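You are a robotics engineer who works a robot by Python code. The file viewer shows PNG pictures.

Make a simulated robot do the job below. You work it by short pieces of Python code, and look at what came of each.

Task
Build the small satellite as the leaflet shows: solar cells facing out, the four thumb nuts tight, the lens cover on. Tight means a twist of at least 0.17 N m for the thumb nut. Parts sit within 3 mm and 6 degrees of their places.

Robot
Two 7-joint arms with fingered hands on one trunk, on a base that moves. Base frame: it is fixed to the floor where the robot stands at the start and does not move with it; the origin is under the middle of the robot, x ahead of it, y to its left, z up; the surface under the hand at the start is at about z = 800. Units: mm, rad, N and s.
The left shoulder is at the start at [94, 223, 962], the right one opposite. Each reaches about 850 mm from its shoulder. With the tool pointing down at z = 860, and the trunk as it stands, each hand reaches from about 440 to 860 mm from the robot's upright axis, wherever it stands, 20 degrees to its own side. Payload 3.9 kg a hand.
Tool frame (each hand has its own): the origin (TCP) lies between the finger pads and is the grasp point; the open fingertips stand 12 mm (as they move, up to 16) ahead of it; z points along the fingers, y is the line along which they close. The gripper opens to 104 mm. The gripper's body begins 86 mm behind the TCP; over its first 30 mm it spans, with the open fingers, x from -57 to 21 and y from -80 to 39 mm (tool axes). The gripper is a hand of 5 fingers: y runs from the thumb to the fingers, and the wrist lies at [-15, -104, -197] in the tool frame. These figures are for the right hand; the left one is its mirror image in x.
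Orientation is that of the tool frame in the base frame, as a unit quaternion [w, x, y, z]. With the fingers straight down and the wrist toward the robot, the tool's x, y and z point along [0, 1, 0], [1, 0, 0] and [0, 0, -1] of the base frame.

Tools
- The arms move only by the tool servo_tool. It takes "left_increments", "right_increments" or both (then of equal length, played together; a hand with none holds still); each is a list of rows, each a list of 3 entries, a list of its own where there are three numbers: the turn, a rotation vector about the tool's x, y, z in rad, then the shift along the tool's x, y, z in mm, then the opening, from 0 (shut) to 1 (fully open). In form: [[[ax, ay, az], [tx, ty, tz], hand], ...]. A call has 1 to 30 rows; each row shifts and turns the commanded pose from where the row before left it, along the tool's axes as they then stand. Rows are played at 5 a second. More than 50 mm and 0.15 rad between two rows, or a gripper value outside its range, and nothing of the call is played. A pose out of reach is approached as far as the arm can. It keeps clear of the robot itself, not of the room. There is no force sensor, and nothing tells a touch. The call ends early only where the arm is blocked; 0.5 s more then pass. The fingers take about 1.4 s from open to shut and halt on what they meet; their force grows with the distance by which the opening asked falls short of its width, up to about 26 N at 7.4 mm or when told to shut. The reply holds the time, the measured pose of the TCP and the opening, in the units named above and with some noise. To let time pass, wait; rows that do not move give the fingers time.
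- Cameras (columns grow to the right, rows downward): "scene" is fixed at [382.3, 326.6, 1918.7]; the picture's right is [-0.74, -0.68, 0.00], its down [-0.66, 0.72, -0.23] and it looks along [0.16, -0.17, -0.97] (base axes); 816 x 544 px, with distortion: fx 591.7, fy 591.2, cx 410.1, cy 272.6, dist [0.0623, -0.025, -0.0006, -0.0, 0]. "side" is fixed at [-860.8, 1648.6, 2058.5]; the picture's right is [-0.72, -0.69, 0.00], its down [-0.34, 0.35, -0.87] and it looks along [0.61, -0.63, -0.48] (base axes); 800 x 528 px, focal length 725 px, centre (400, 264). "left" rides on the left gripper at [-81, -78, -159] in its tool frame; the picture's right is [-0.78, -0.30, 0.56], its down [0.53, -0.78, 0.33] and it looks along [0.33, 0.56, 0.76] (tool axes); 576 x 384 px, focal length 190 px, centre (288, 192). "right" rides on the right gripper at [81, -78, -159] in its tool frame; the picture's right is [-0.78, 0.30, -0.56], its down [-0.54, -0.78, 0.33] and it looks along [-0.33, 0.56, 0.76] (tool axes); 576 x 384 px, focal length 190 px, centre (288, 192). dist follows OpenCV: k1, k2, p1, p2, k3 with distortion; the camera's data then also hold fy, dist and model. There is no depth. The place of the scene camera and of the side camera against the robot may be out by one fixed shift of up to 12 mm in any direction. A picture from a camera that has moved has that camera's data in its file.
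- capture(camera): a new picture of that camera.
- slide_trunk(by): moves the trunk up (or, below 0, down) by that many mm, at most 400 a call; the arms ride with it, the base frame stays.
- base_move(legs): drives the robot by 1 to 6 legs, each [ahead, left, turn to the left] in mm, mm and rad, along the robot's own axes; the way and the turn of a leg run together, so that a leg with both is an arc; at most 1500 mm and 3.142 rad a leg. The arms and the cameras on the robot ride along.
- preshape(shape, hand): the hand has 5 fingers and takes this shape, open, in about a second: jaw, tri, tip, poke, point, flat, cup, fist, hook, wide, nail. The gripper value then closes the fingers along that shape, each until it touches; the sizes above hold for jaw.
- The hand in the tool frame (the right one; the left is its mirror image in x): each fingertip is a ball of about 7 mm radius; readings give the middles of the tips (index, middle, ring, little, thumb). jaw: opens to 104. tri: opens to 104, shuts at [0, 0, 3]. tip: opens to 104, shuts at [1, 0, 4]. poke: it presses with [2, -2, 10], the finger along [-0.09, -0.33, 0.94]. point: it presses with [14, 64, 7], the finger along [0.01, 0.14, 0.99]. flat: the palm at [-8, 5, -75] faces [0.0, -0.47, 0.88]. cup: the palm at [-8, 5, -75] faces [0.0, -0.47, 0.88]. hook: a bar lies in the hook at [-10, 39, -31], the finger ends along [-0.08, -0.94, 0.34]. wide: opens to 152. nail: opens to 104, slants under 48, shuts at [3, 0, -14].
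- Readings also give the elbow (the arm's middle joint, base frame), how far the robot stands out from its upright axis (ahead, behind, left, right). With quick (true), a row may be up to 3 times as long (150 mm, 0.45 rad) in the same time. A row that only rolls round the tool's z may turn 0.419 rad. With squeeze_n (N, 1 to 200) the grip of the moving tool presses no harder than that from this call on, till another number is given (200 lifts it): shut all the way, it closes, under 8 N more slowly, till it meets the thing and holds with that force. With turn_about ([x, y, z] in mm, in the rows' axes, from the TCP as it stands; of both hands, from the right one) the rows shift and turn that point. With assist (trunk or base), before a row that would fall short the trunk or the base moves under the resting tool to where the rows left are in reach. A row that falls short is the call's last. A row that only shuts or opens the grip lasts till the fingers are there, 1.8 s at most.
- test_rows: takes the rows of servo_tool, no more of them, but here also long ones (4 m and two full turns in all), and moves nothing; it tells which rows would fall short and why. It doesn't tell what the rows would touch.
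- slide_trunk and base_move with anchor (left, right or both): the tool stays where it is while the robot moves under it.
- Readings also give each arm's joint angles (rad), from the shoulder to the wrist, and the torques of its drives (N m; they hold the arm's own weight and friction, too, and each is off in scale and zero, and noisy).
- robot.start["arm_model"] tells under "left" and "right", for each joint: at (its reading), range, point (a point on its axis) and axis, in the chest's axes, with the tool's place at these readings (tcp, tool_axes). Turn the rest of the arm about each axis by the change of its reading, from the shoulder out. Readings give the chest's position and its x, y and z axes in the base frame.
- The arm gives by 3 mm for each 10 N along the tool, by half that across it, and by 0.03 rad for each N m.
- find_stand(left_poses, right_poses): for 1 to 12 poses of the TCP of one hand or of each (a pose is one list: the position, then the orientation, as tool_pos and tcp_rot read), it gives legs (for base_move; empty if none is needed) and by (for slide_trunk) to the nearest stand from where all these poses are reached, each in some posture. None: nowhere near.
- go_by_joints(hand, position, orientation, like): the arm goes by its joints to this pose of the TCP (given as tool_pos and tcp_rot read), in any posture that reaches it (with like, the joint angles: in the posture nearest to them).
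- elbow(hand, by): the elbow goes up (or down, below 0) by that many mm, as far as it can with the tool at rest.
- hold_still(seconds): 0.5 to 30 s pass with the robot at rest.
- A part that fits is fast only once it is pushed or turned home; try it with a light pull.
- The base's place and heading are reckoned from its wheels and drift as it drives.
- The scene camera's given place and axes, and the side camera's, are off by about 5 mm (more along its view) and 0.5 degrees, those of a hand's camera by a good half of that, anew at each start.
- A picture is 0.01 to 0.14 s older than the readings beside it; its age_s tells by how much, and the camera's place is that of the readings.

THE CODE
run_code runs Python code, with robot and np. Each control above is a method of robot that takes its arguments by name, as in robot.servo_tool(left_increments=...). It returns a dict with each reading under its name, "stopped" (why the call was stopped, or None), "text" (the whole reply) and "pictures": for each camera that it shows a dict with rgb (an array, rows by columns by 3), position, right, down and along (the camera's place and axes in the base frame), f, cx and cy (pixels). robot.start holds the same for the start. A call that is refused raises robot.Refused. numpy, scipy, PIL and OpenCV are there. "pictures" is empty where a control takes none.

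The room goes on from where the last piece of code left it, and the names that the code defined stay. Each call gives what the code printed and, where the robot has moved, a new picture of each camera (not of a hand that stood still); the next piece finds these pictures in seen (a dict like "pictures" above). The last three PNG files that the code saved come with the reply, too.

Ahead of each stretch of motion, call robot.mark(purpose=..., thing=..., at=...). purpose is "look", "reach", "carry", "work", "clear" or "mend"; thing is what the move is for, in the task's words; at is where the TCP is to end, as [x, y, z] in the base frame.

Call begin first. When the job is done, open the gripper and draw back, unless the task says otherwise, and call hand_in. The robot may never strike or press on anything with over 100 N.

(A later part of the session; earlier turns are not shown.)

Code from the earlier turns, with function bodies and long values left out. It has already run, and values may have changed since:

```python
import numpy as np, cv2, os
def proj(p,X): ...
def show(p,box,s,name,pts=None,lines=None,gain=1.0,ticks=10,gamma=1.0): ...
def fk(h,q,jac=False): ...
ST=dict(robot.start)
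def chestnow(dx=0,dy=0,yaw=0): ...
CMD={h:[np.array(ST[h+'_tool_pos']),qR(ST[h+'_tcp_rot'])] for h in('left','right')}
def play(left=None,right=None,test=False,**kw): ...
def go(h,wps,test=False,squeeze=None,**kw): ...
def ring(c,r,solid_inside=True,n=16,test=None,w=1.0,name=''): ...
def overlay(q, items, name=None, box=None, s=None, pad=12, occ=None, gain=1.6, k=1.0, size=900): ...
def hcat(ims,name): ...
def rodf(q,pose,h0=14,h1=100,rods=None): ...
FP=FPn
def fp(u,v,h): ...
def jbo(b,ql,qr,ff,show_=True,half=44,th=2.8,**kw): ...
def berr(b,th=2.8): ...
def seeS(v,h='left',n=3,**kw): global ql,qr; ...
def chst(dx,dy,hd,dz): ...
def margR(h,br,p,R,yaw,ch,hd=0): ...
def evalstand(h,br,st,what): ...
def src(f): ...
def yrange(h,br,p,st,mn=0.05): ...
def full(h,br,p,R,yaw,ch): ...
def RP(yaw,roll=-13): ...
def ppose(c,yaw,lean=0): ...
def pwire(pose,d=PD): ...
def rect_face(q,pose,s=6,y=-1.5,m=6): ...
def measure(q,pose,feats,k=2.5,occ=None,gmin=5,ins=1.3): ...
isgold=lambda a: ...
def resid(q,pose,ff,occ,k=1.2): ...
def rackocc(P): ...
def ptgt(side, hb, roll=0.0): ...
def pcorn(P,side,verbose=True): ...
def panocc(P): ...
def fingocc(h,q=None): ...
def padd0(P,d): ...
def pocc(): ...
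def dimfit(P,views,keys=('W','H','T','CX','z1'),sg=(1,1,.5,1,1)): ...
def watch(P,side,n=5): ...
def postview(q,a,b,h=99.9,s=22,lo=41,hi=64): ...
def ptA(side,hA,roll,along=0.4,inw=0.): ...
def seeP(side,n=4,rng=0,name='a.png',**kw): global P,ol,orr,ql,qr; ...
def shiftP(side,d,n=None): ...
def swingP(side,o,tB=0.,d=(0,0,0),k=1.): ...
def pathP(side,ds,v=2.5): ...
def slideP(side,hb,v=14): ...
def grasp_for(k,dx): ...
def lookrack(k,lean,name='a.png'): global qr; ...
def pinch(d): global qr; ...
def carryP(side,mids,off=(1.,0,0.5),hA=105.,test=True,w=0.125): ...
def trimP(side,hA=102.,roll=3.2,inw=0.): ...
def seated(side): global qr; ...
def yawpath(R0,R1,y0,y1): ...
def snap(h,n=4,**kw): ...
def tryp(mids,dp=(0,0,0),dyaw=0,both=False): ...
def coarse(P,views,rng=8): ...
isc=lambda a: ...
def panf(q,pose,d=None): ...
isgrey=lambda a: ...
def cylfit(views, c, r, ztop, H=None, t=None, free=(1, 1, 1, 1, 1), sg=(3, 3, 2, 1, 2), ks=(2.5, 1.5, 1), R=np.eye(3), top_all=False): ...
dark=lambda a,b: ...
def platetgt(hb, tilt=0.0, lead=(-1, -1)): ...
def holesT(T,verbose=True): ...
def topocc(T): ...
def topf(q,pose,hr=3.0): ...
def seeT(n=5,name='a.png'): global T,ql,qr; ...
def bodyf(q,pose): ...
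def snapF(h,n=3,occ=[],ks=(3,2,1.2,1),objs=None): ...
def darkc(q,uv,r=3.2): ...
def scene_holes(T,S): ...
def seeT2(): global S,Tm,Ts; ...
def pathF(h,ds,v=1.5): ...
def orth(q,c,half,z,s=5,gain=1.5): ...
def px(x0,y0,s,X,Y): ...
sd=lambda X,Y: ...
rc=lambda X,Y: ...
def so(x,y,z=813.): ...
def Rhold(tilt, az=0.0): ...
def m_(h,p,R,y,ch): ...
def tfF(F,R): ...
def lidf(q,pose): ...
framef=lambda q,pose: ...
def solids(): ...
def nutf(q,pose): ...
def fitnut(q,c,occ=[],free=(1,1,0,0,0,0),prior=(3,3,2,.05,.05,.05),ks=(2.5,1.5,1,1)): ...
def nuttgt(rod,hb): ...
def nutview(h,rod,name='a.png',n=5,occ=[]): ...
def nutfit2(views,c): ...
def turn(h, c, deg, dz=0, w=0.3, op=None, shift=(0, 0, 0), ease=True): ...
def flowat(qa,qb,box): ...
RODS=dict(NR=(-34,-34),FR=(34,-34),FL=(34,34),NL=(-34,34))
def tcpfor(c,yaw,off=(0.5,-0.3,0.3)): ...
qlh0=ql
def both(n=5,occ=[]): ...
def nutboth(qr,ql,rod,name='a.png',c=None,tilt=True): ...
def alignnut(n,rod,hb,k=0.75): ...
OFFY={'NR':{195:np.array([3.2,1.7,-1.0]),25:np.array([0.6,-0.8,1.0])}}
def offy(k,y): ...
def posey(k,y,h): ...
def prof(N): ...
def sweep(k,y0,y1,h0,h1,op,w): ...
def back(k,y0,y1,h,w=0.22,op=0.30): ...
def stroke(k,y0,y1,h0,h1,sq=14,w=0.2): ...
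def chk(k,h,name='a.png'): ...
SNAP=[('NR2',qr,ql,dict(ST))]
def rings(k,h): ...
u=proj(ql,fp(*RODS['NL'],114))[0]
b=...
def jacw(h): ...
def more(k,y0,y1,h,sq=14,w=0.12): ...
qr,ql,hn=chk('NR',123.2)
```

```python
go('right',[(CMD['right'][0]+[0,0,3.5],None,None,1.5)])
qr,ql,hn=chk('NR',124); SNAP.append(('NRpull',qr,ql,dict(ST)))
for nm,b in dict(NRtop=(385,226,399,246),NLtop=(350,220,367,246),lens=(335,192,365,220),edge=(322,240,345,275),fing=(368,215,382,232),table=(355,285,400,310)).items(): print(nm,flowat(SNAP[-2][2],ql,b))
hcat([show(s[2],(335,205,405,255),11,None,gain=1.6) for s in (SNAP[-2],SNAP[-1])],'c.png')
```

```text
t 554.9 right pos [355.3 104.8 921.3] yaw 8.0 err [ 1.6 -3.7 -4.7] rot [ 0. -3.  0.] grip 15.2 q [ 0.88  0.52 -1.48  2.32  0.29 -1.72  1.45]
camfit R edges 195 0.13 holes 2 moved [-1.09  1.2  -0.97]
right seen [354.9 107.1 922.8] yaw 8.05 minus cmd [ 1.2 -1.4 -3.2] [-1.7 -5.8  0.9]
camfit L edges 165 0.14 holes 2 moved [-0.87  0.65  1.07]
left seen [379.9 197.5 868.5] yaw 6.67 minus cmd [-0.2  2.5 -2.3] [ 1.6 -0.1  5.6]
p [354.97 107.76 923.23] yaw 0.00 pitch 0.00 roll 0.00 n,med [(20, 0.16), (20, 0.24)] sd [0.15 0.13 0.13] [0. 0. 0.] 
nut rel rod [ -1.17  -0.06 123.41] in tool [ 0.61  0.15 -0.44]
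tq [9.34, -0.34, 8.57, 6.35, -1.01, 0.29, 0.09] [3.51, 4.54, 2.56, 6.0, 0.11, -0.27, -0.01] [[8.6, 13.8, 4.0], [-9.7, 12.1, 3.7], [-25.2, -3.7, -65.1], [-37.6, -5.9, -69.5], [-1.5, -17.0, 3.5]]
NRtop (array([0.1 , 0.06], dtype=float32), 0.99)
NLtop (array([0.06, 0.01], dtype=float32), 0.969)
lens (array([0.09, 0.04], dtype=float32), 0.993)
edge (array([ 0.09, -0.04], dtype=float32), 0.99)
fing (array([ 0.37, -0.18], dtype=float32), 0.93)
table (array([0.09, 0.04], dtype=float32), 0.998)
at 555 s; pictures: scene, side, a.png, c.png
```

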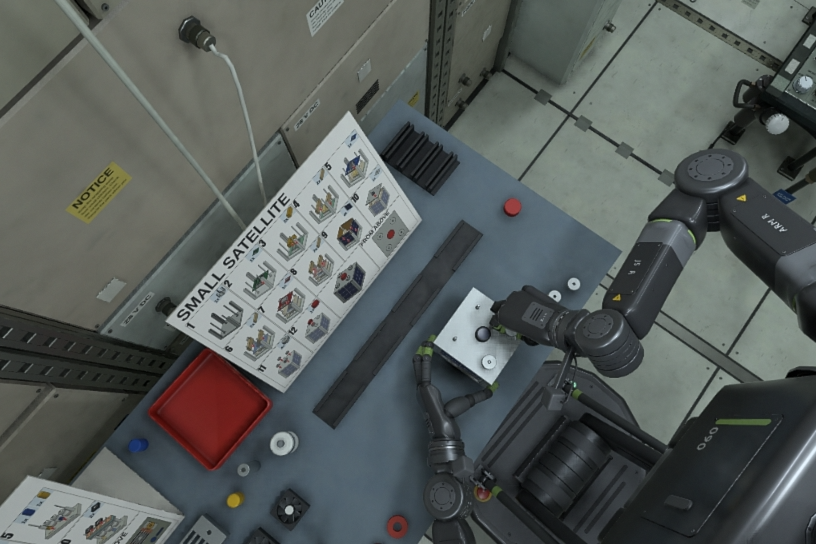

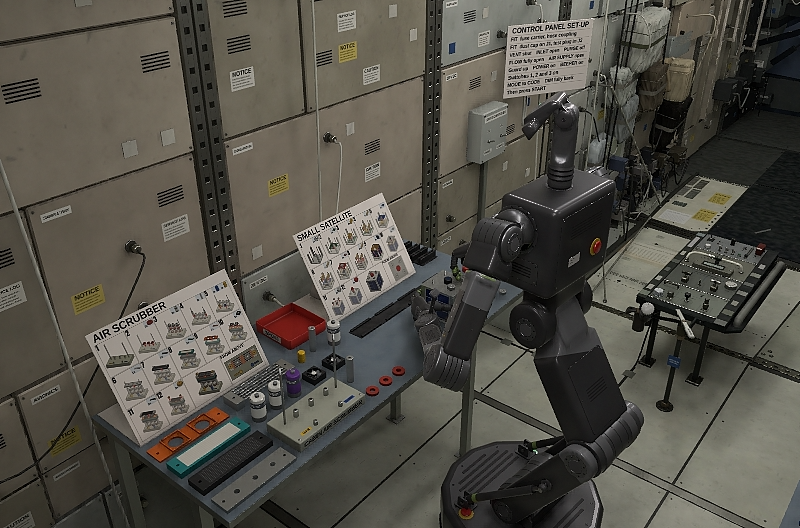

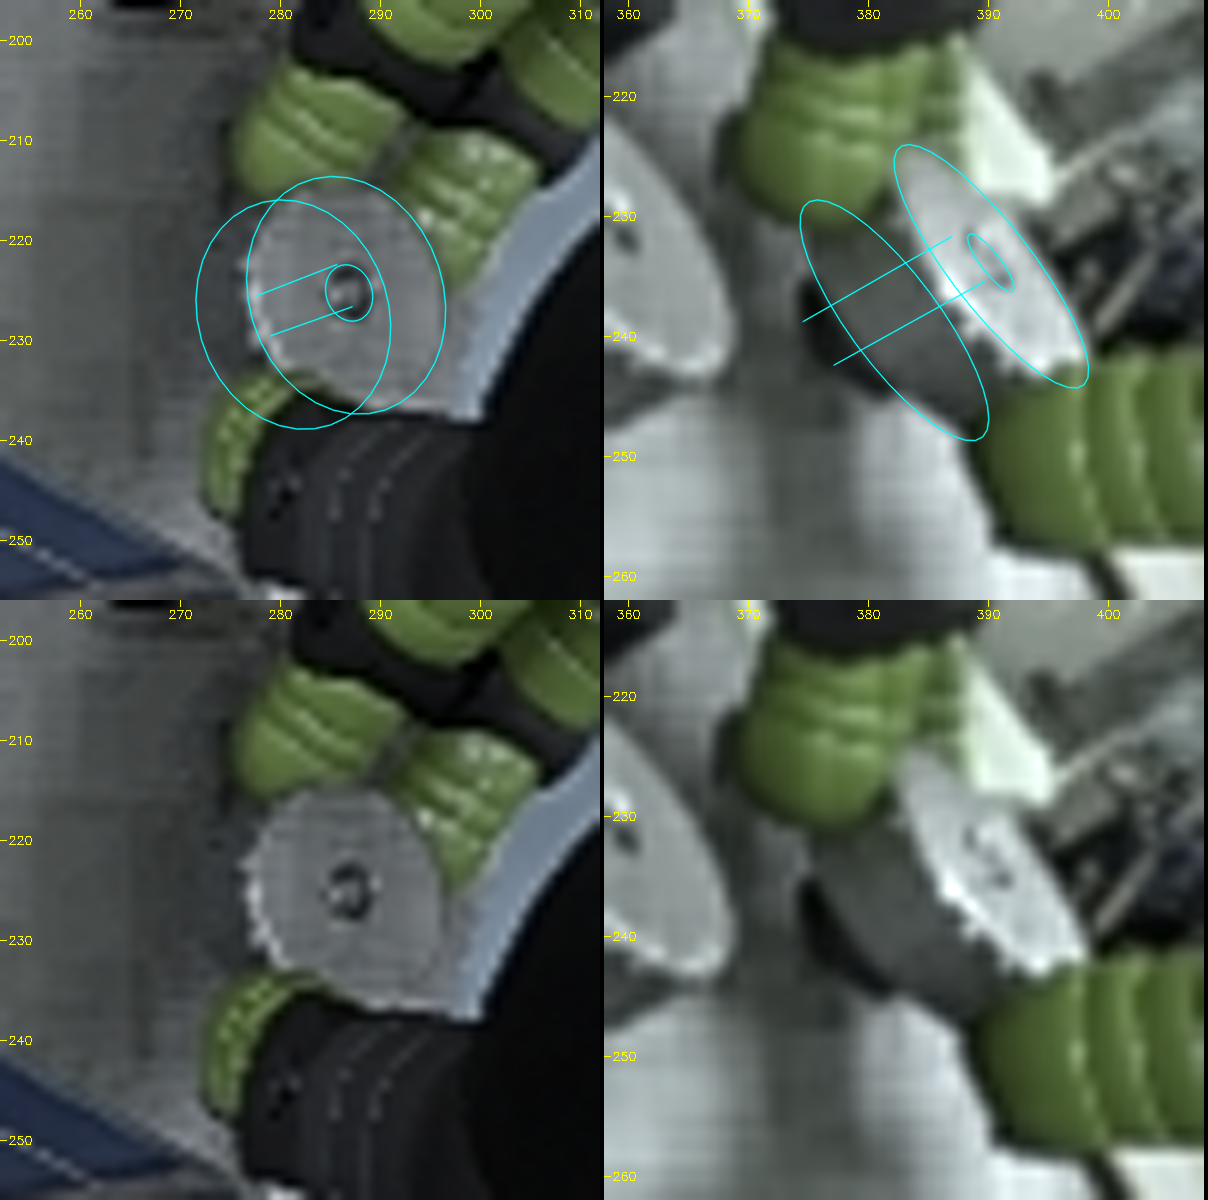

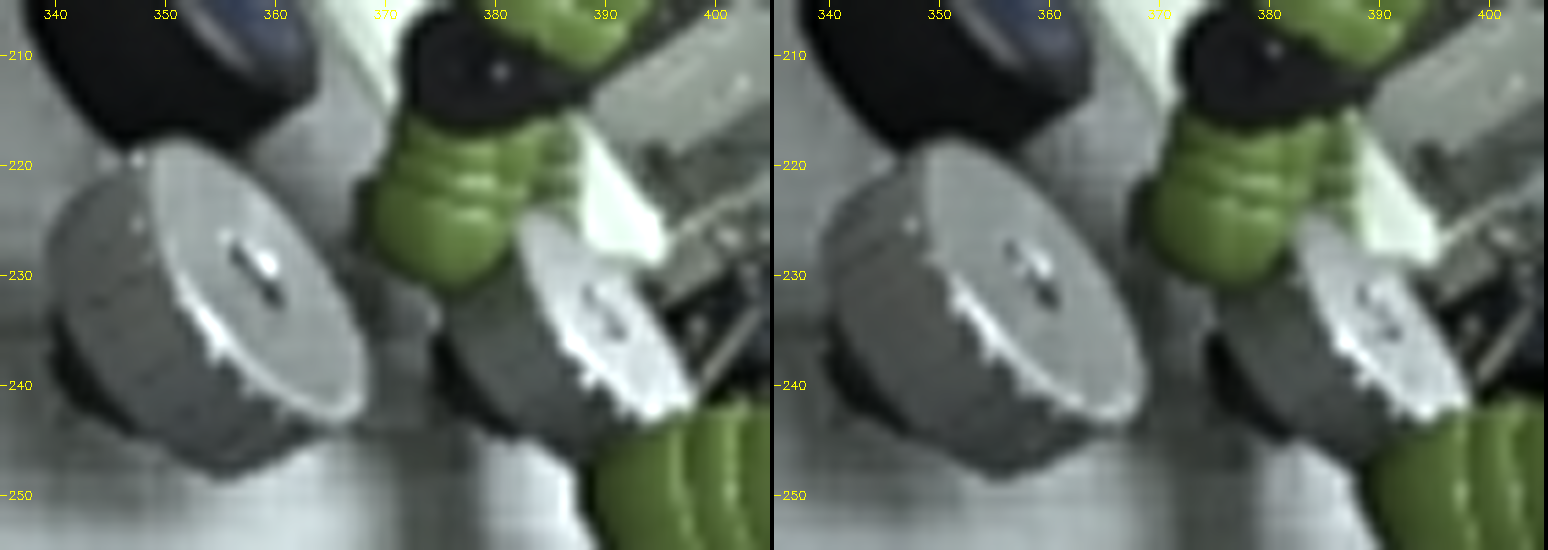

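```python
p,R=posey('NR',-1,122.9)
go('right',[(p,R,None,2.5)],w=0.08)
qr,ql,hn=chk('NR',123.3); SNAP.append(('NR3d',qr,ql,dict(ST)))
hcat([np.vstack([show(s[2],(375,220,405,250),18,None,gain=1.3),show(s[1],(272,210,302,240),18,None,gain=1.8)]) for s in (SNAP[3],SNAP[4],SNAP[5])],'c.png')
```

```text
t 555.8 right pos [356.1 106.3 922.1] yaw -1.0 err [ 2.4 -2.5 -0.4] rot [-1. -1.  0.] grip 15.2 q [ 0.85  0.46 -1.46  2.3   0.26 -1.86  1.55]
camfit R edges 202 0.13 holes 1 moved [-1.52 -0.28 -0.75]
right seen [354.9 107.4 922.3] yaw -0.47 minus cmd [ 1.1 -1.4 -0.3] [-0.1 -8.7  9.2]
camfit L edges 163 0.12 holes 2 moved [-1.1   0.44  1.2 ]
left seen [379.8 197.6 868.6] yaw 6.70 minus cmd [-0.3  2.6 -2.2] [1.9 0.1 6. ]
p [354.96 107.94 923.24] yaw 0.00 pitch 0.00 roll 0.00 n,med [(20, 0.14), (22, 0.26)] sd [0.13 0.16 0.14] [0. 0. 0.] 
nut rel rod [ -1.15   0.12 123.43] in tool [ 0.59  0.09 -0.98]
tq [8.02, -1.66, 6.51, 4.51, -0.74, 0.41, 0.15] [2.89, 4.16, 2.97, 6.2, 0.08, -0.5, 0.0] [[8.6, 13.8, 4.0], [-9.7, 12.1, 3.7], [-25.2, -3.7, -65.1], [-37.6, -5.9, -69.5], [-1.5, -17.0, 3.5]]
at 556 s; pictures: scene, right, side, a.png, c.png
```

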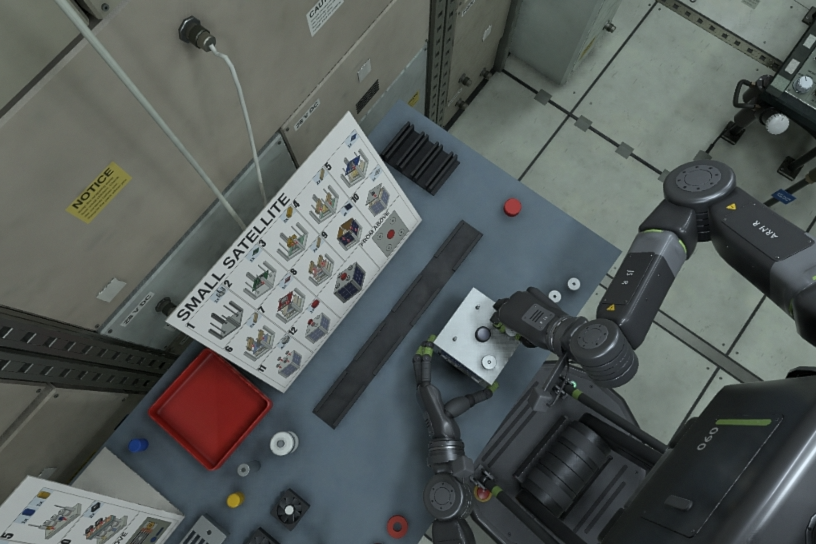

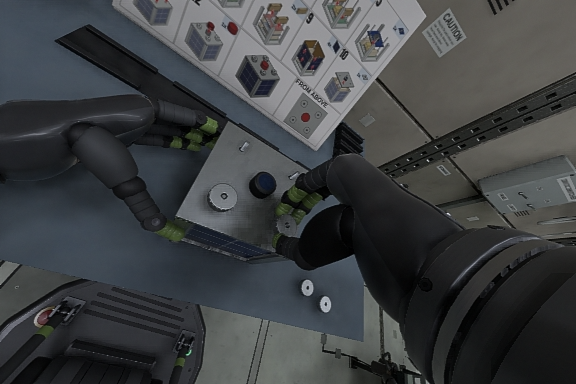

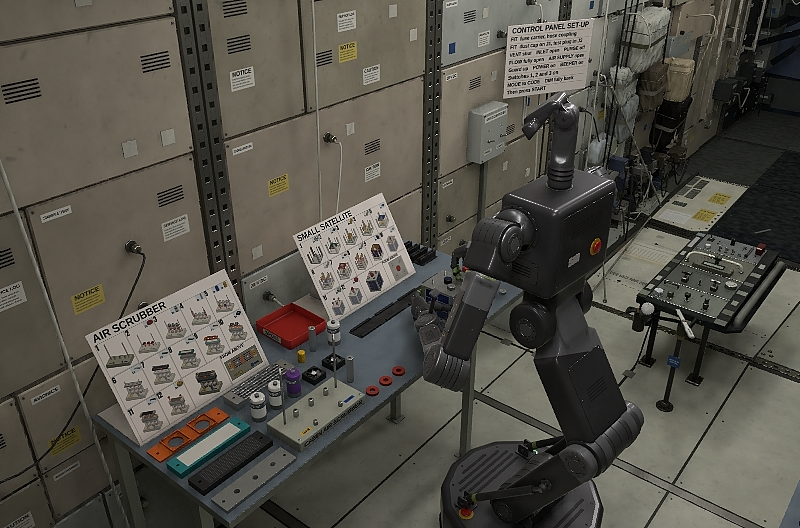

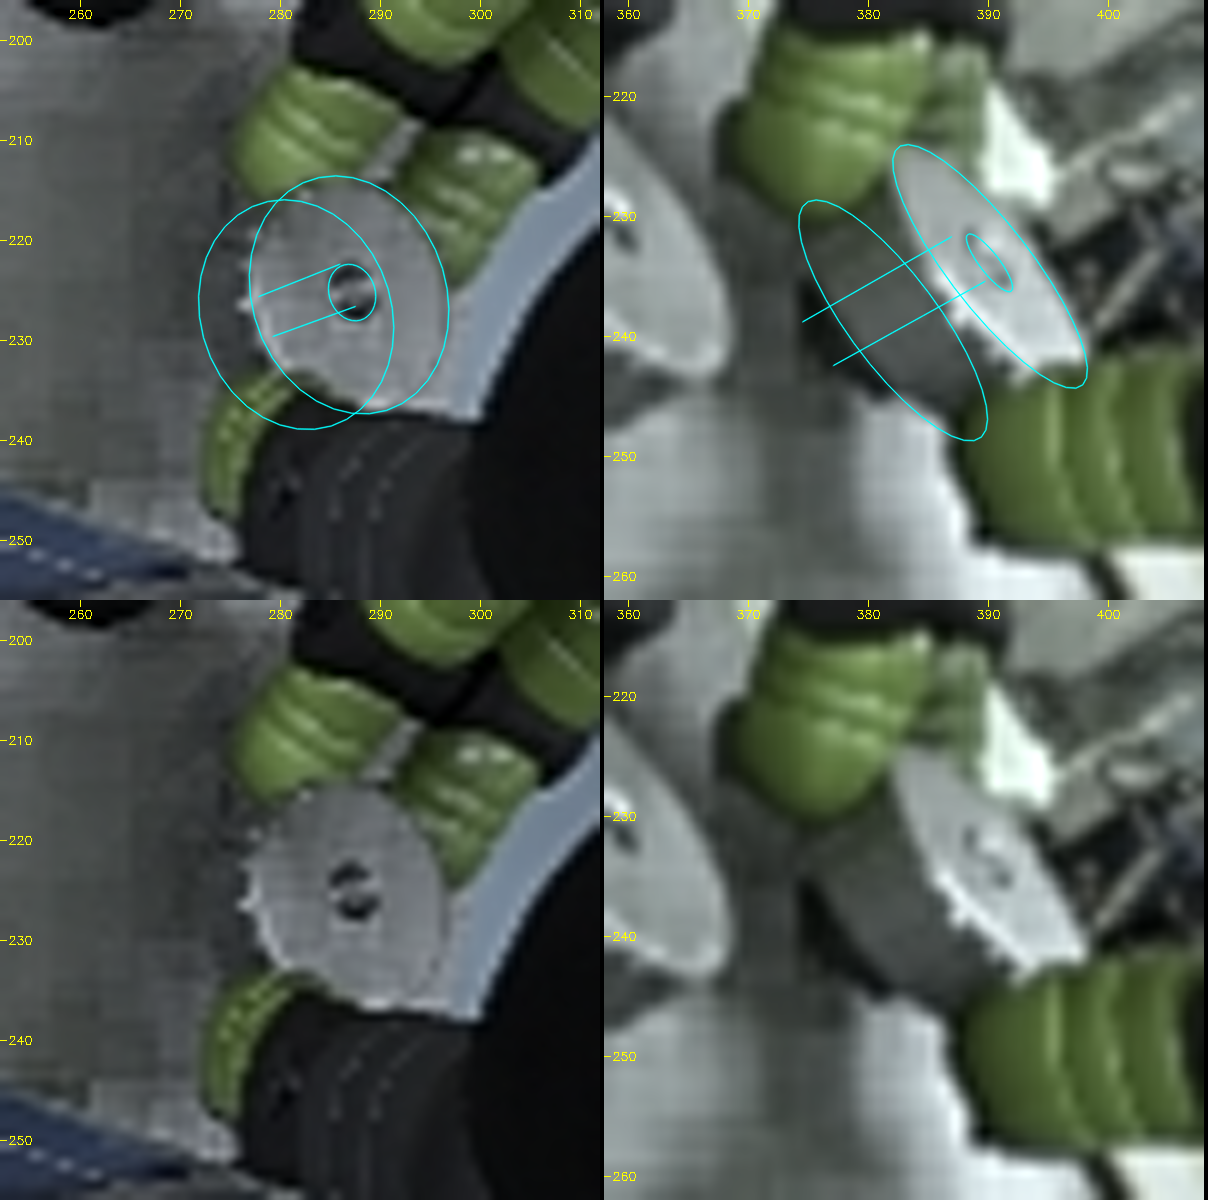

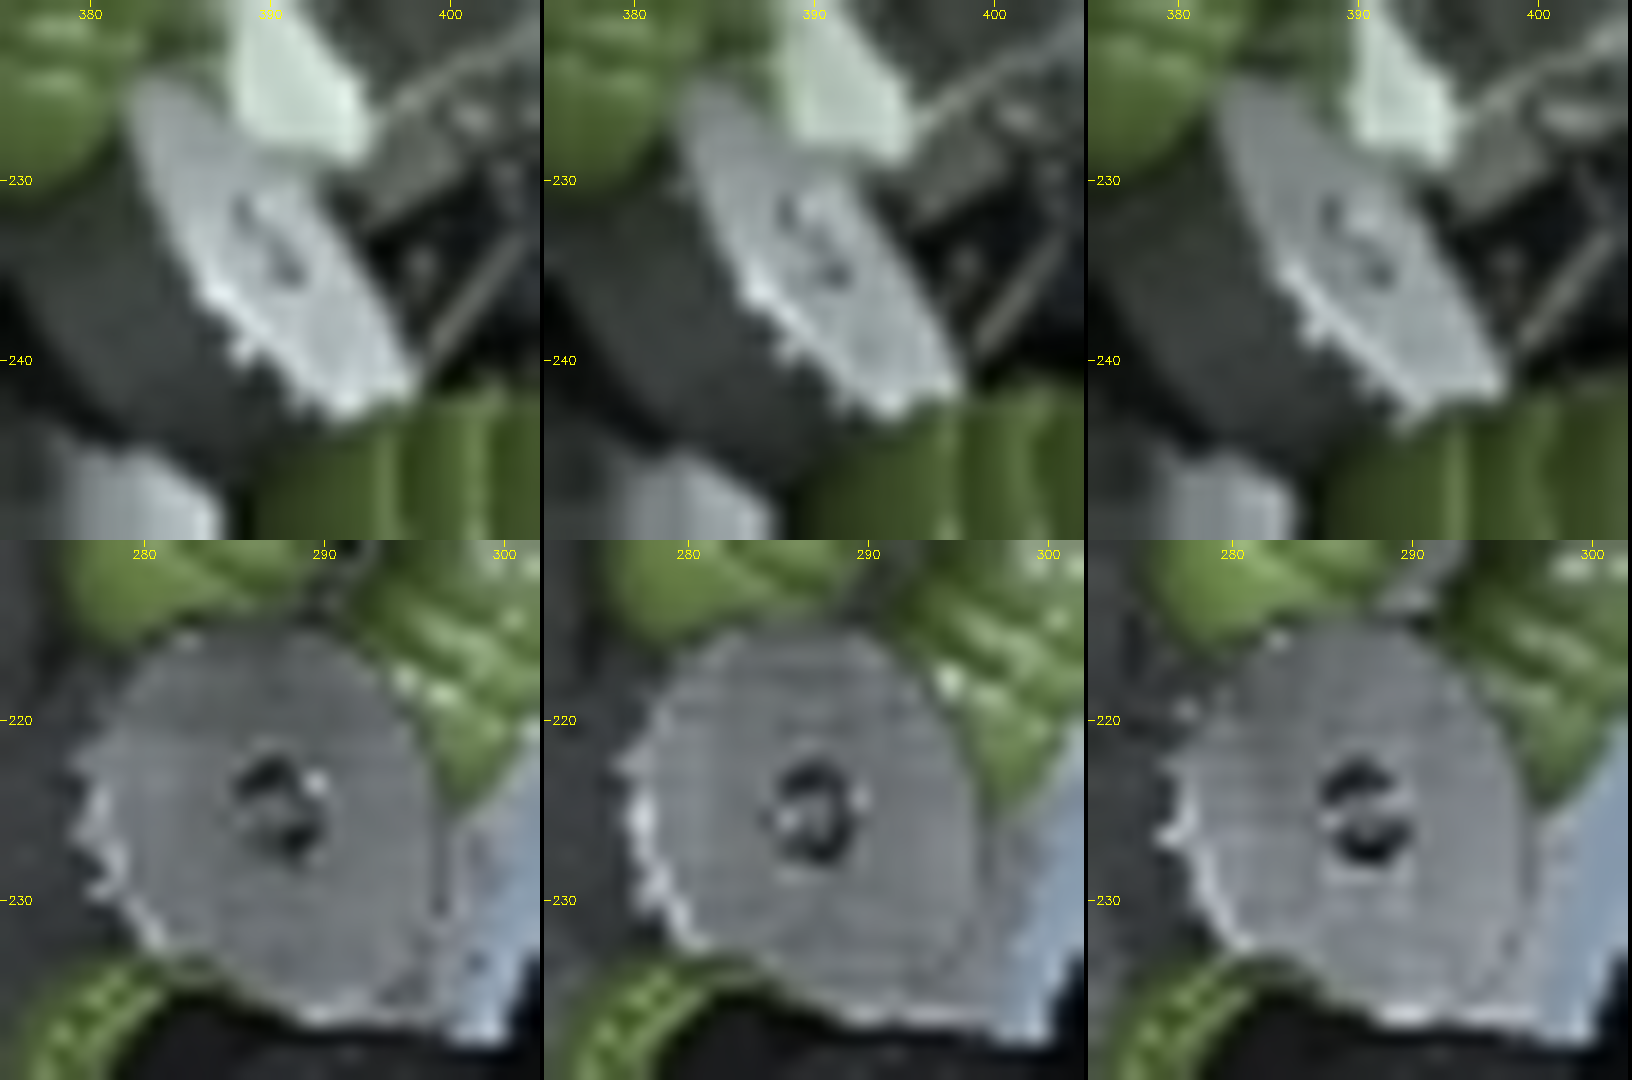

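```python
def wrench(t1,t0,J):
    sd=np.array([.45,.45,.35,.35,.06,.06,.035]); pr=np.array([8,8,8,.08,.08,.5])
    A=np.vstack([J.T/sd[:,None],np.diag(1/pr)]); b=np.r_[(np.array(t1)-np.array(t0))/sd,np.zeros(6)]
    w=np.linalg.lstsq(A,b,rcond=None)[0]; C=np.linalg.inv(A.T@A); print('F',w[:3].round(1),'M',w[3:].round(3),'cw twist %.3f +- %.3f'%(-w[5],np.sqrt(C[5,5]))); return w
def release(op=0.30):
    t1=ST['right_joint torques']; J=jacw('right'); play(right=[(CMD['right'][0],CMD['right'][1],op)]); print(t1,ST['right_joint torques']); return wrench(t1,ST['right_joint torques'],J)
def back2(k,y0,y1,h,w=0.24,op=0.30): return play(right=sweep(k,y0,y1,h,h,op,w))
release()
qr,ql,hn=chk('NR',123.3,'b.png'); SNAP.append(('NR3e',qr,ql,dict(ST)))
back2('NR',-1,210,123.2)
stroke('NR',210,8,123.2,122.8)
qr,ql,hn=chk('NR',123.); SNAP.append(('NR4',qr,ql,dict(ST)))
for nm,b in dict(NRtop=(385,226,399,246),NLtop=(350,220,367,246),lens=(335,192,365,220),edge=(322,240,345,275)).items(): print(nm,flowat(SNAP[3][2],ql,b))
hcat([np.vstack([show(s[2],(372,220,402,250),18,None,gain=1.3),show(s[1],(272,210,302,240),18,None,gain=1.8)]) for s in (SNAP[3],SNAP[-2],SNAP[-1])],'c.png')
```

```text
t 558.1 right pos [355.8 108.6 920.4] yaw -1.0 err [ 2.1 -0.2 -2.1] rot [0. 0. 0.] grip 31.7 q [ 0.84  0.46 -1.46  2.29  0.26 -1.86  1.55]
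[8.02, -1.66, 6.51, 4.51, -0.74, 0.41, 0.15] [8.38, -0.38, 6.17, 3.98, -0.8, 0.01, -0.03]
F [-0.9  2.2  0.8] M [-0.003  0.002 -0.14 ] cw twist 0.140 +- 0.059
camfit R edges 195 0.12 holes 1 moved [-1.15  0.24 -0.33]
right seen [354.7 109.2 921.5] yaw -0.66 minus cmd [ 0.9  0.4 -1. ] [-0.9 -6.8  5.9]
camfit L edges 153 0.13 holes 2 moved [-0.88  0.56  1.18]
left seen [379.9 197.6 868.6] yaw 6.65 minus cmd [-0.2  2.6 -2.2] [ 1.5 -0.4  5.3]
p [355.06 107.66 923.06] yaw 0.00 pitch 0.00 roll 0.00 n,med [(45, 0.27), (41, 0.29)] sd [0.09 0.14 0.1 ] [0. 0. 0.] 
nut rel rod [ -1.08  -0.17 123.24] in tool [-1.56  0.43 -1.53]
tq [8.38, -0.38, 6.17, 3.98, -0.8, 0.01, -0.03] [2.98, 4.33, 2.88, 5.91, 0.09, -0.42, -0.03] [[9.1, 22.1, 3.9], [-8.6, 22.8, 3.7], [-25.2, -7.7, -55.4], [-35.2, -7.7, -62.0], [-0.6, -24.3, 2.4]]
t 562.5 right pos [356.2 107.  923.7] yaw -150.0 err [ 2.   0.  -0.8] rot [ 1.  2. -0.] grip 31.8 q [ 1.38  0.19 -1.76  1.55  1.87 -1.76 -2.27]
t 567.6 right pos [356.  107.2 923.8] yaw 7.5 err [ 2.3 -1.3  1.4] rot [-2. -6. -8.] grip 16.0 q [ 0.92  0.52 -1.52  2.32  0.3  -1.73  1.49]
camfit R edges 210 0.12 holes 2 moved [-1.72  0.42 -0.47]
right seen [354.8 107.6 923.4] yaw 7.80 minus cmd [ 1.1 -0.9  1. ] [ -6.1 -11.9  -3.6]
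camfit L edges 169 0.13 holes 2 moved [-0.99  1.47  1.04]
left seen [380.2 197.9 868.5] yaw 6.51 minus cmd [ 0.1  2.9 -2.4] [0.8 1.2 2.8]
p [355.22 107.82 922.68] yaw 0.00 pitch 0.00 roll 0.00 n,med [(20, 0.2), (20, 0.26)] sd [0.14 0.15 0.14] [0. 0. 0.] 
nut rel rod [ -0.91  -0.03 122.87] in tool [0.17 0.43 0.75]
tq [9.28, -1.64, 8.68, 4.51, -1.5, 0.63, 0.2] [2.23, 3.51, 2.28, 6.13, 0.01, -0.79, -0.1] [[7.9, 13.1, 2.9], [-9.3, 14.0, 3.0], [-25.4, -4.8, -66.2], [-36.5, -5.9, -70.9], [-1.0, -16.2, 3.6]]
NRtop (array([-0.28, -0.04], dtype=float32), 0.949)
NLtop (array([0.72, 0.65], dtype=float32), 0.97)
lens (array([0.34, 0.32], dtype=float32), 0.949)
edge (array([0.86, 0.75], dtype=float32), 0.987)
at 568 s; pictures: scene, right, side, b.png, a.png, c.png
```

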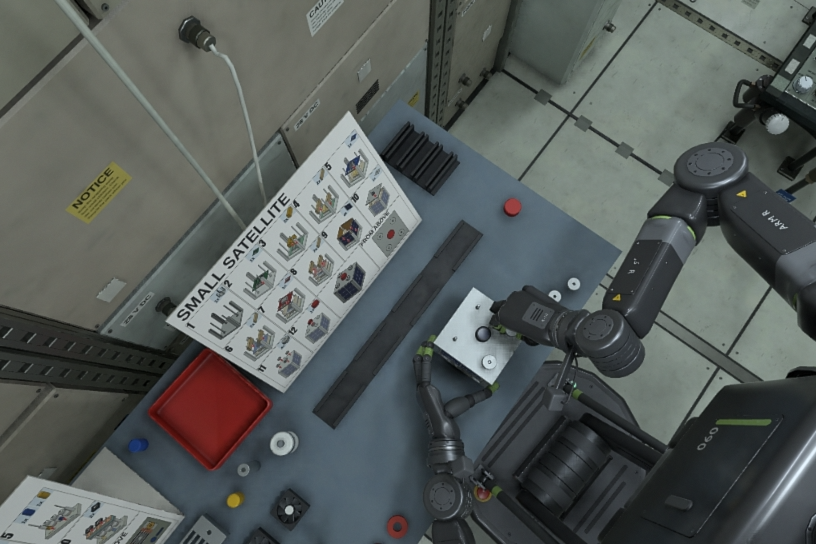

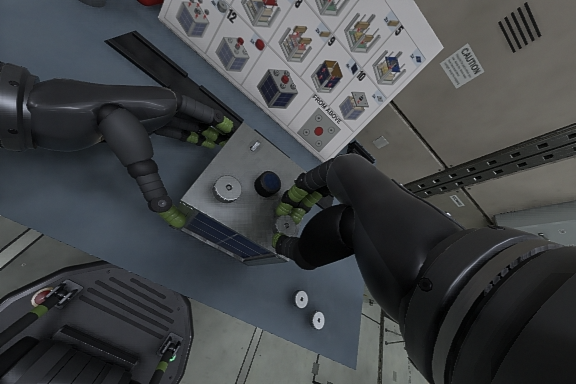

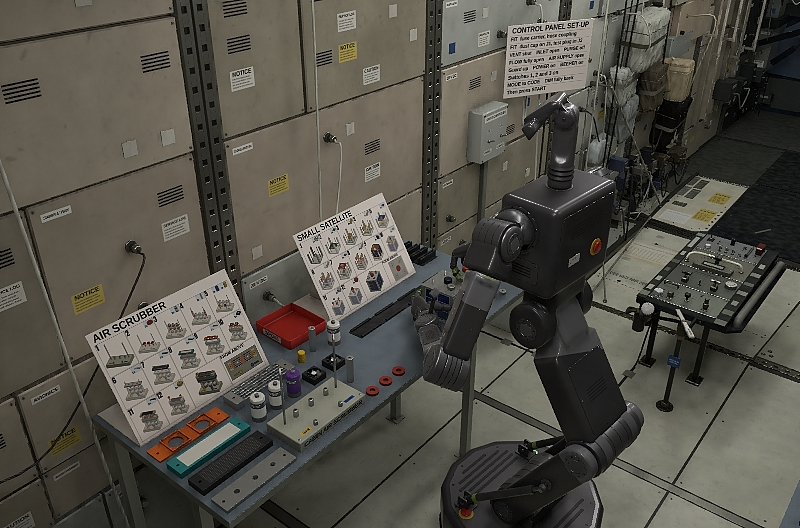

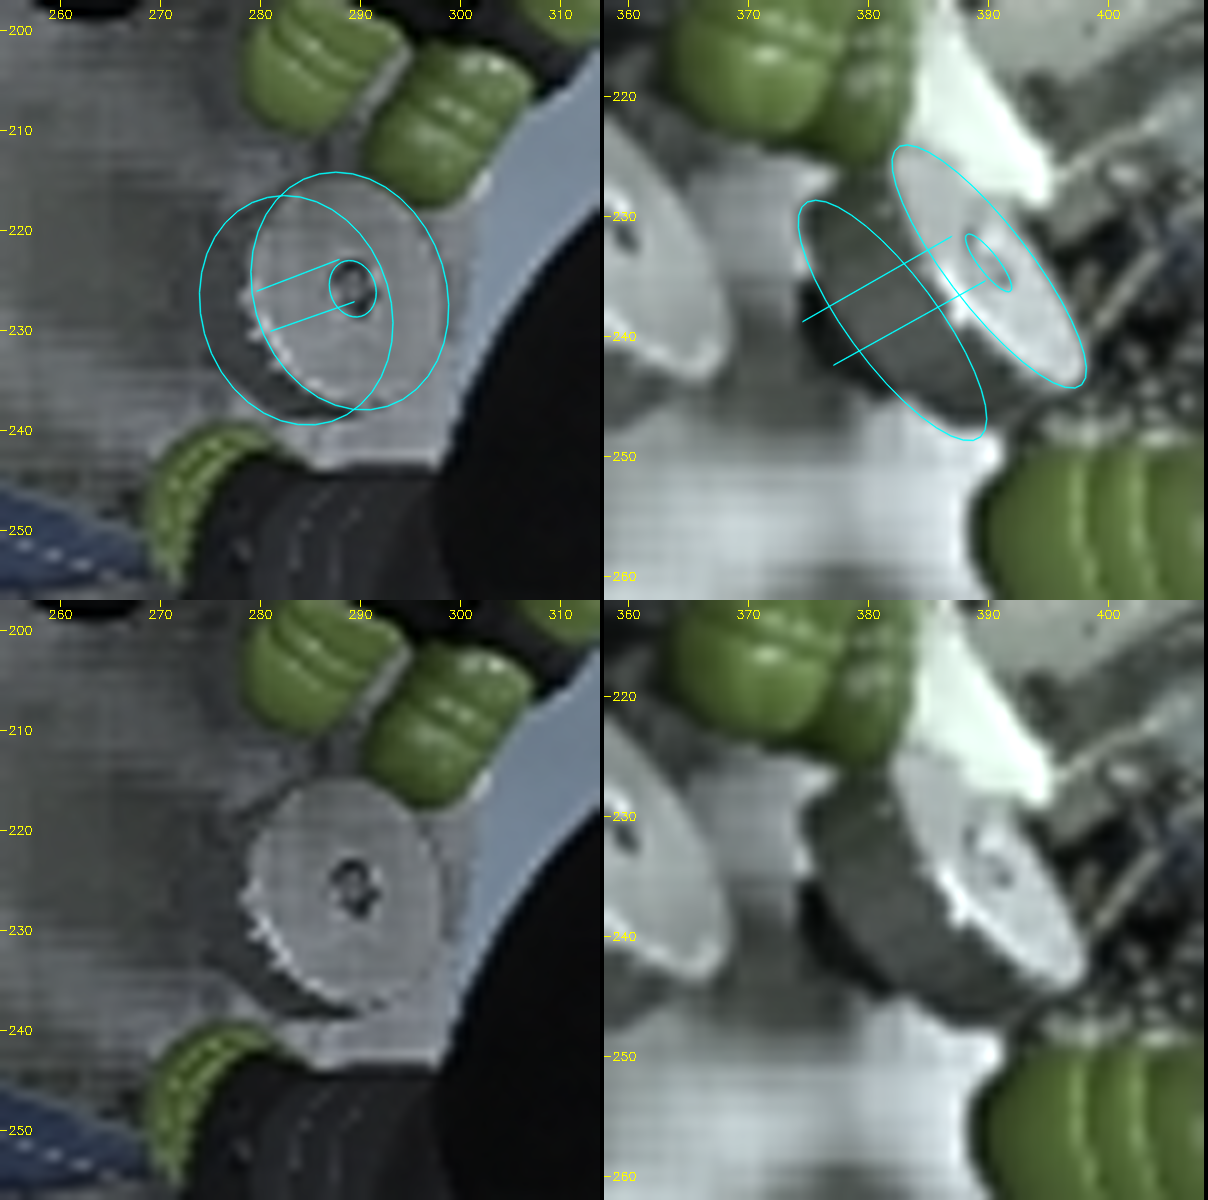

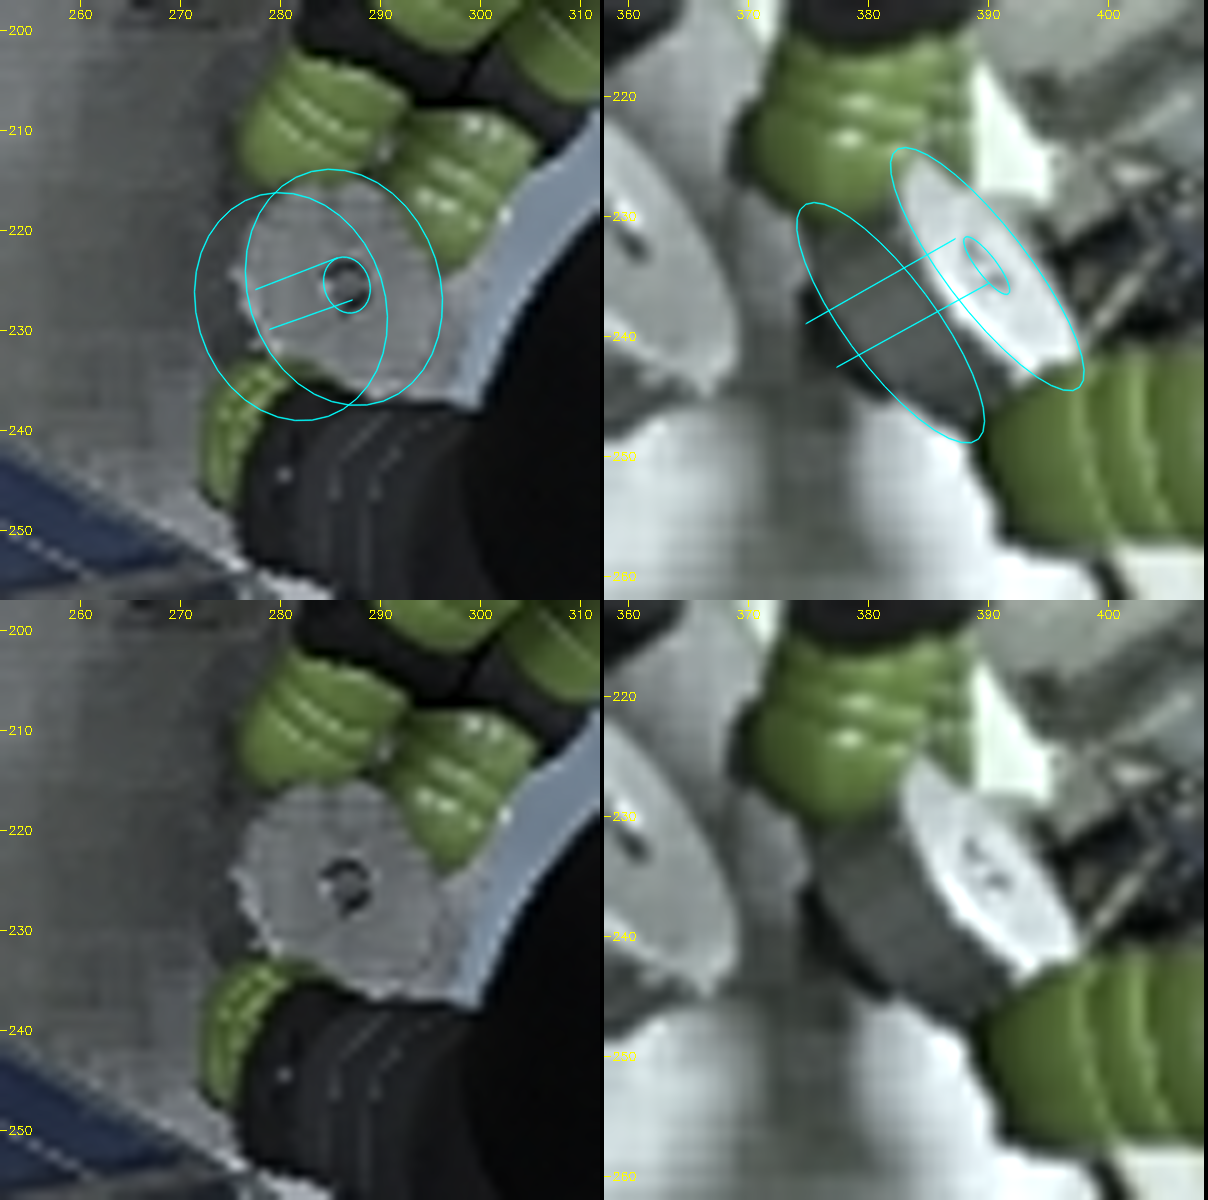

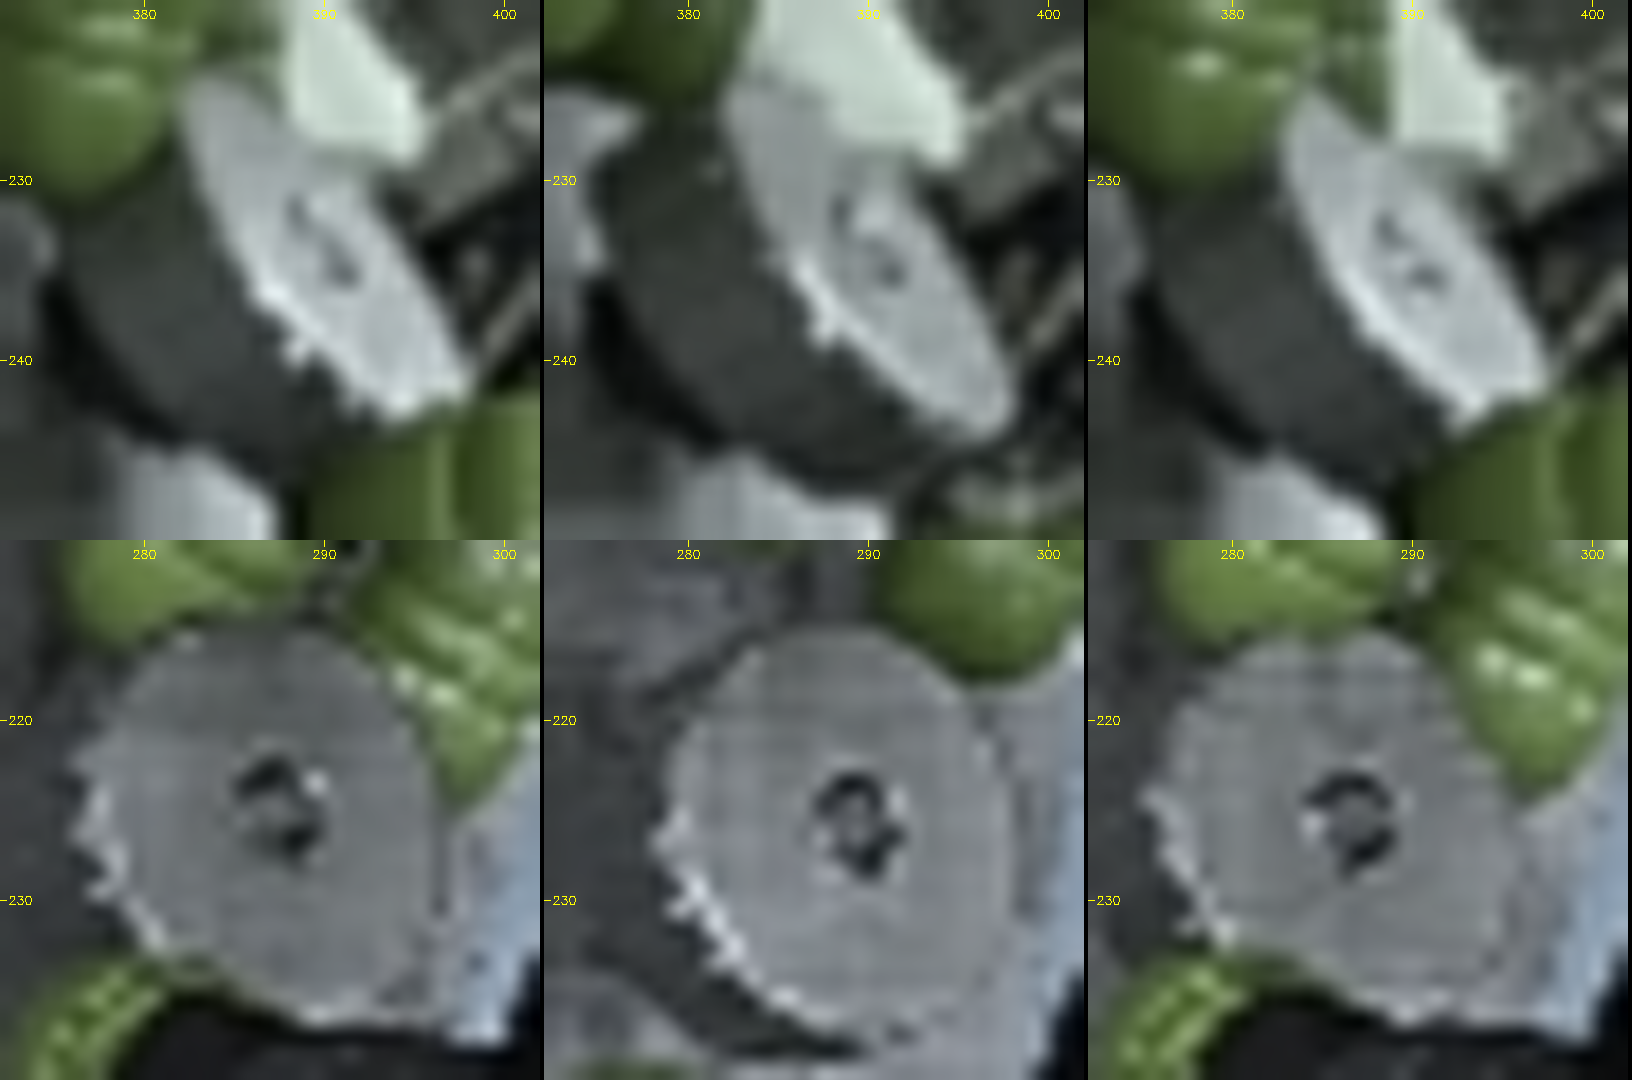

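```python
p,R=posey('NR',-1,121.6)
go('right',[(p,R,None,2.5)],w=0.08)
qr,ql,hn=chk('NR',123.); SNAP.append(('NR4d',qr,ql,dict(ST)))
def cmp(ii,k,name='c.png'):
    ims=[]
    for i in ii:
        s=SNAP[i]; u=proj(SNAP[ii[-1]][2],fp(*RODS[k],120))[0].astype(int)
        ims.append(np.vstack([show(s[2],np.r_[u-16,u+16],16,None,gain=1.3),show(s[1],(271,209,303,241),16,None,gain=1.8)]))
    hcat(ims,name)
cmp([-2,-1],'NR')
```

```text
t 568.6 right pos [356.3 107.  923.4] yaw -1.3 err [ 2.6 -1.8  2.2] rot [-0. -3. -5.] grip 16.0 q [ 0.9   0.46 -1.51  2.3   0.28 -1.85  1.61]
camfit R edges 199 0.09 holes 1 moved [-2.25  0.17 -0.58]
right seen [355.  107.5 923. ] yaw -1.13 minus cmd [ 1.3 -1.2  1.8] [ -0.9 -14.5  -2.3]
camfit L edges 165 0.16 holes 2 moved [-1.11  1.64  0.97]
left seen [380.1 197.9 868.5] yaw 6.54 minus cmd [ 0.   2.9 -2.3] [0.3 0.4 3.3]
p [355.11 107.83 922.88] yaw 0.00 pitch 0.00 roll 0.00 n,med [(21, 0.11), (20, 0.21)] sd [0.11 0.15 0.12] [0. 0. 0.] 
nut rel rod [ -1.02  -0.01 123.06] in tool [0.29 0.09 0.1 ]
tq [9.45, -0.87, 7.91, 3.65, -1.32, 0.41, 0.19] [2.34, 3.55, 2.27, 6.49, -0.02, -0.99, -0.1] [[9.0, 13.1, 3.1], [-9.3, 14.0, 3.0], [-25.4, -4.8, -66.2], [-36.5, -5.9, -70.9], [-1.1, -17.3, 3.3]]
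at 569 s; pictures: scene, right, side, a.png, c.png
```

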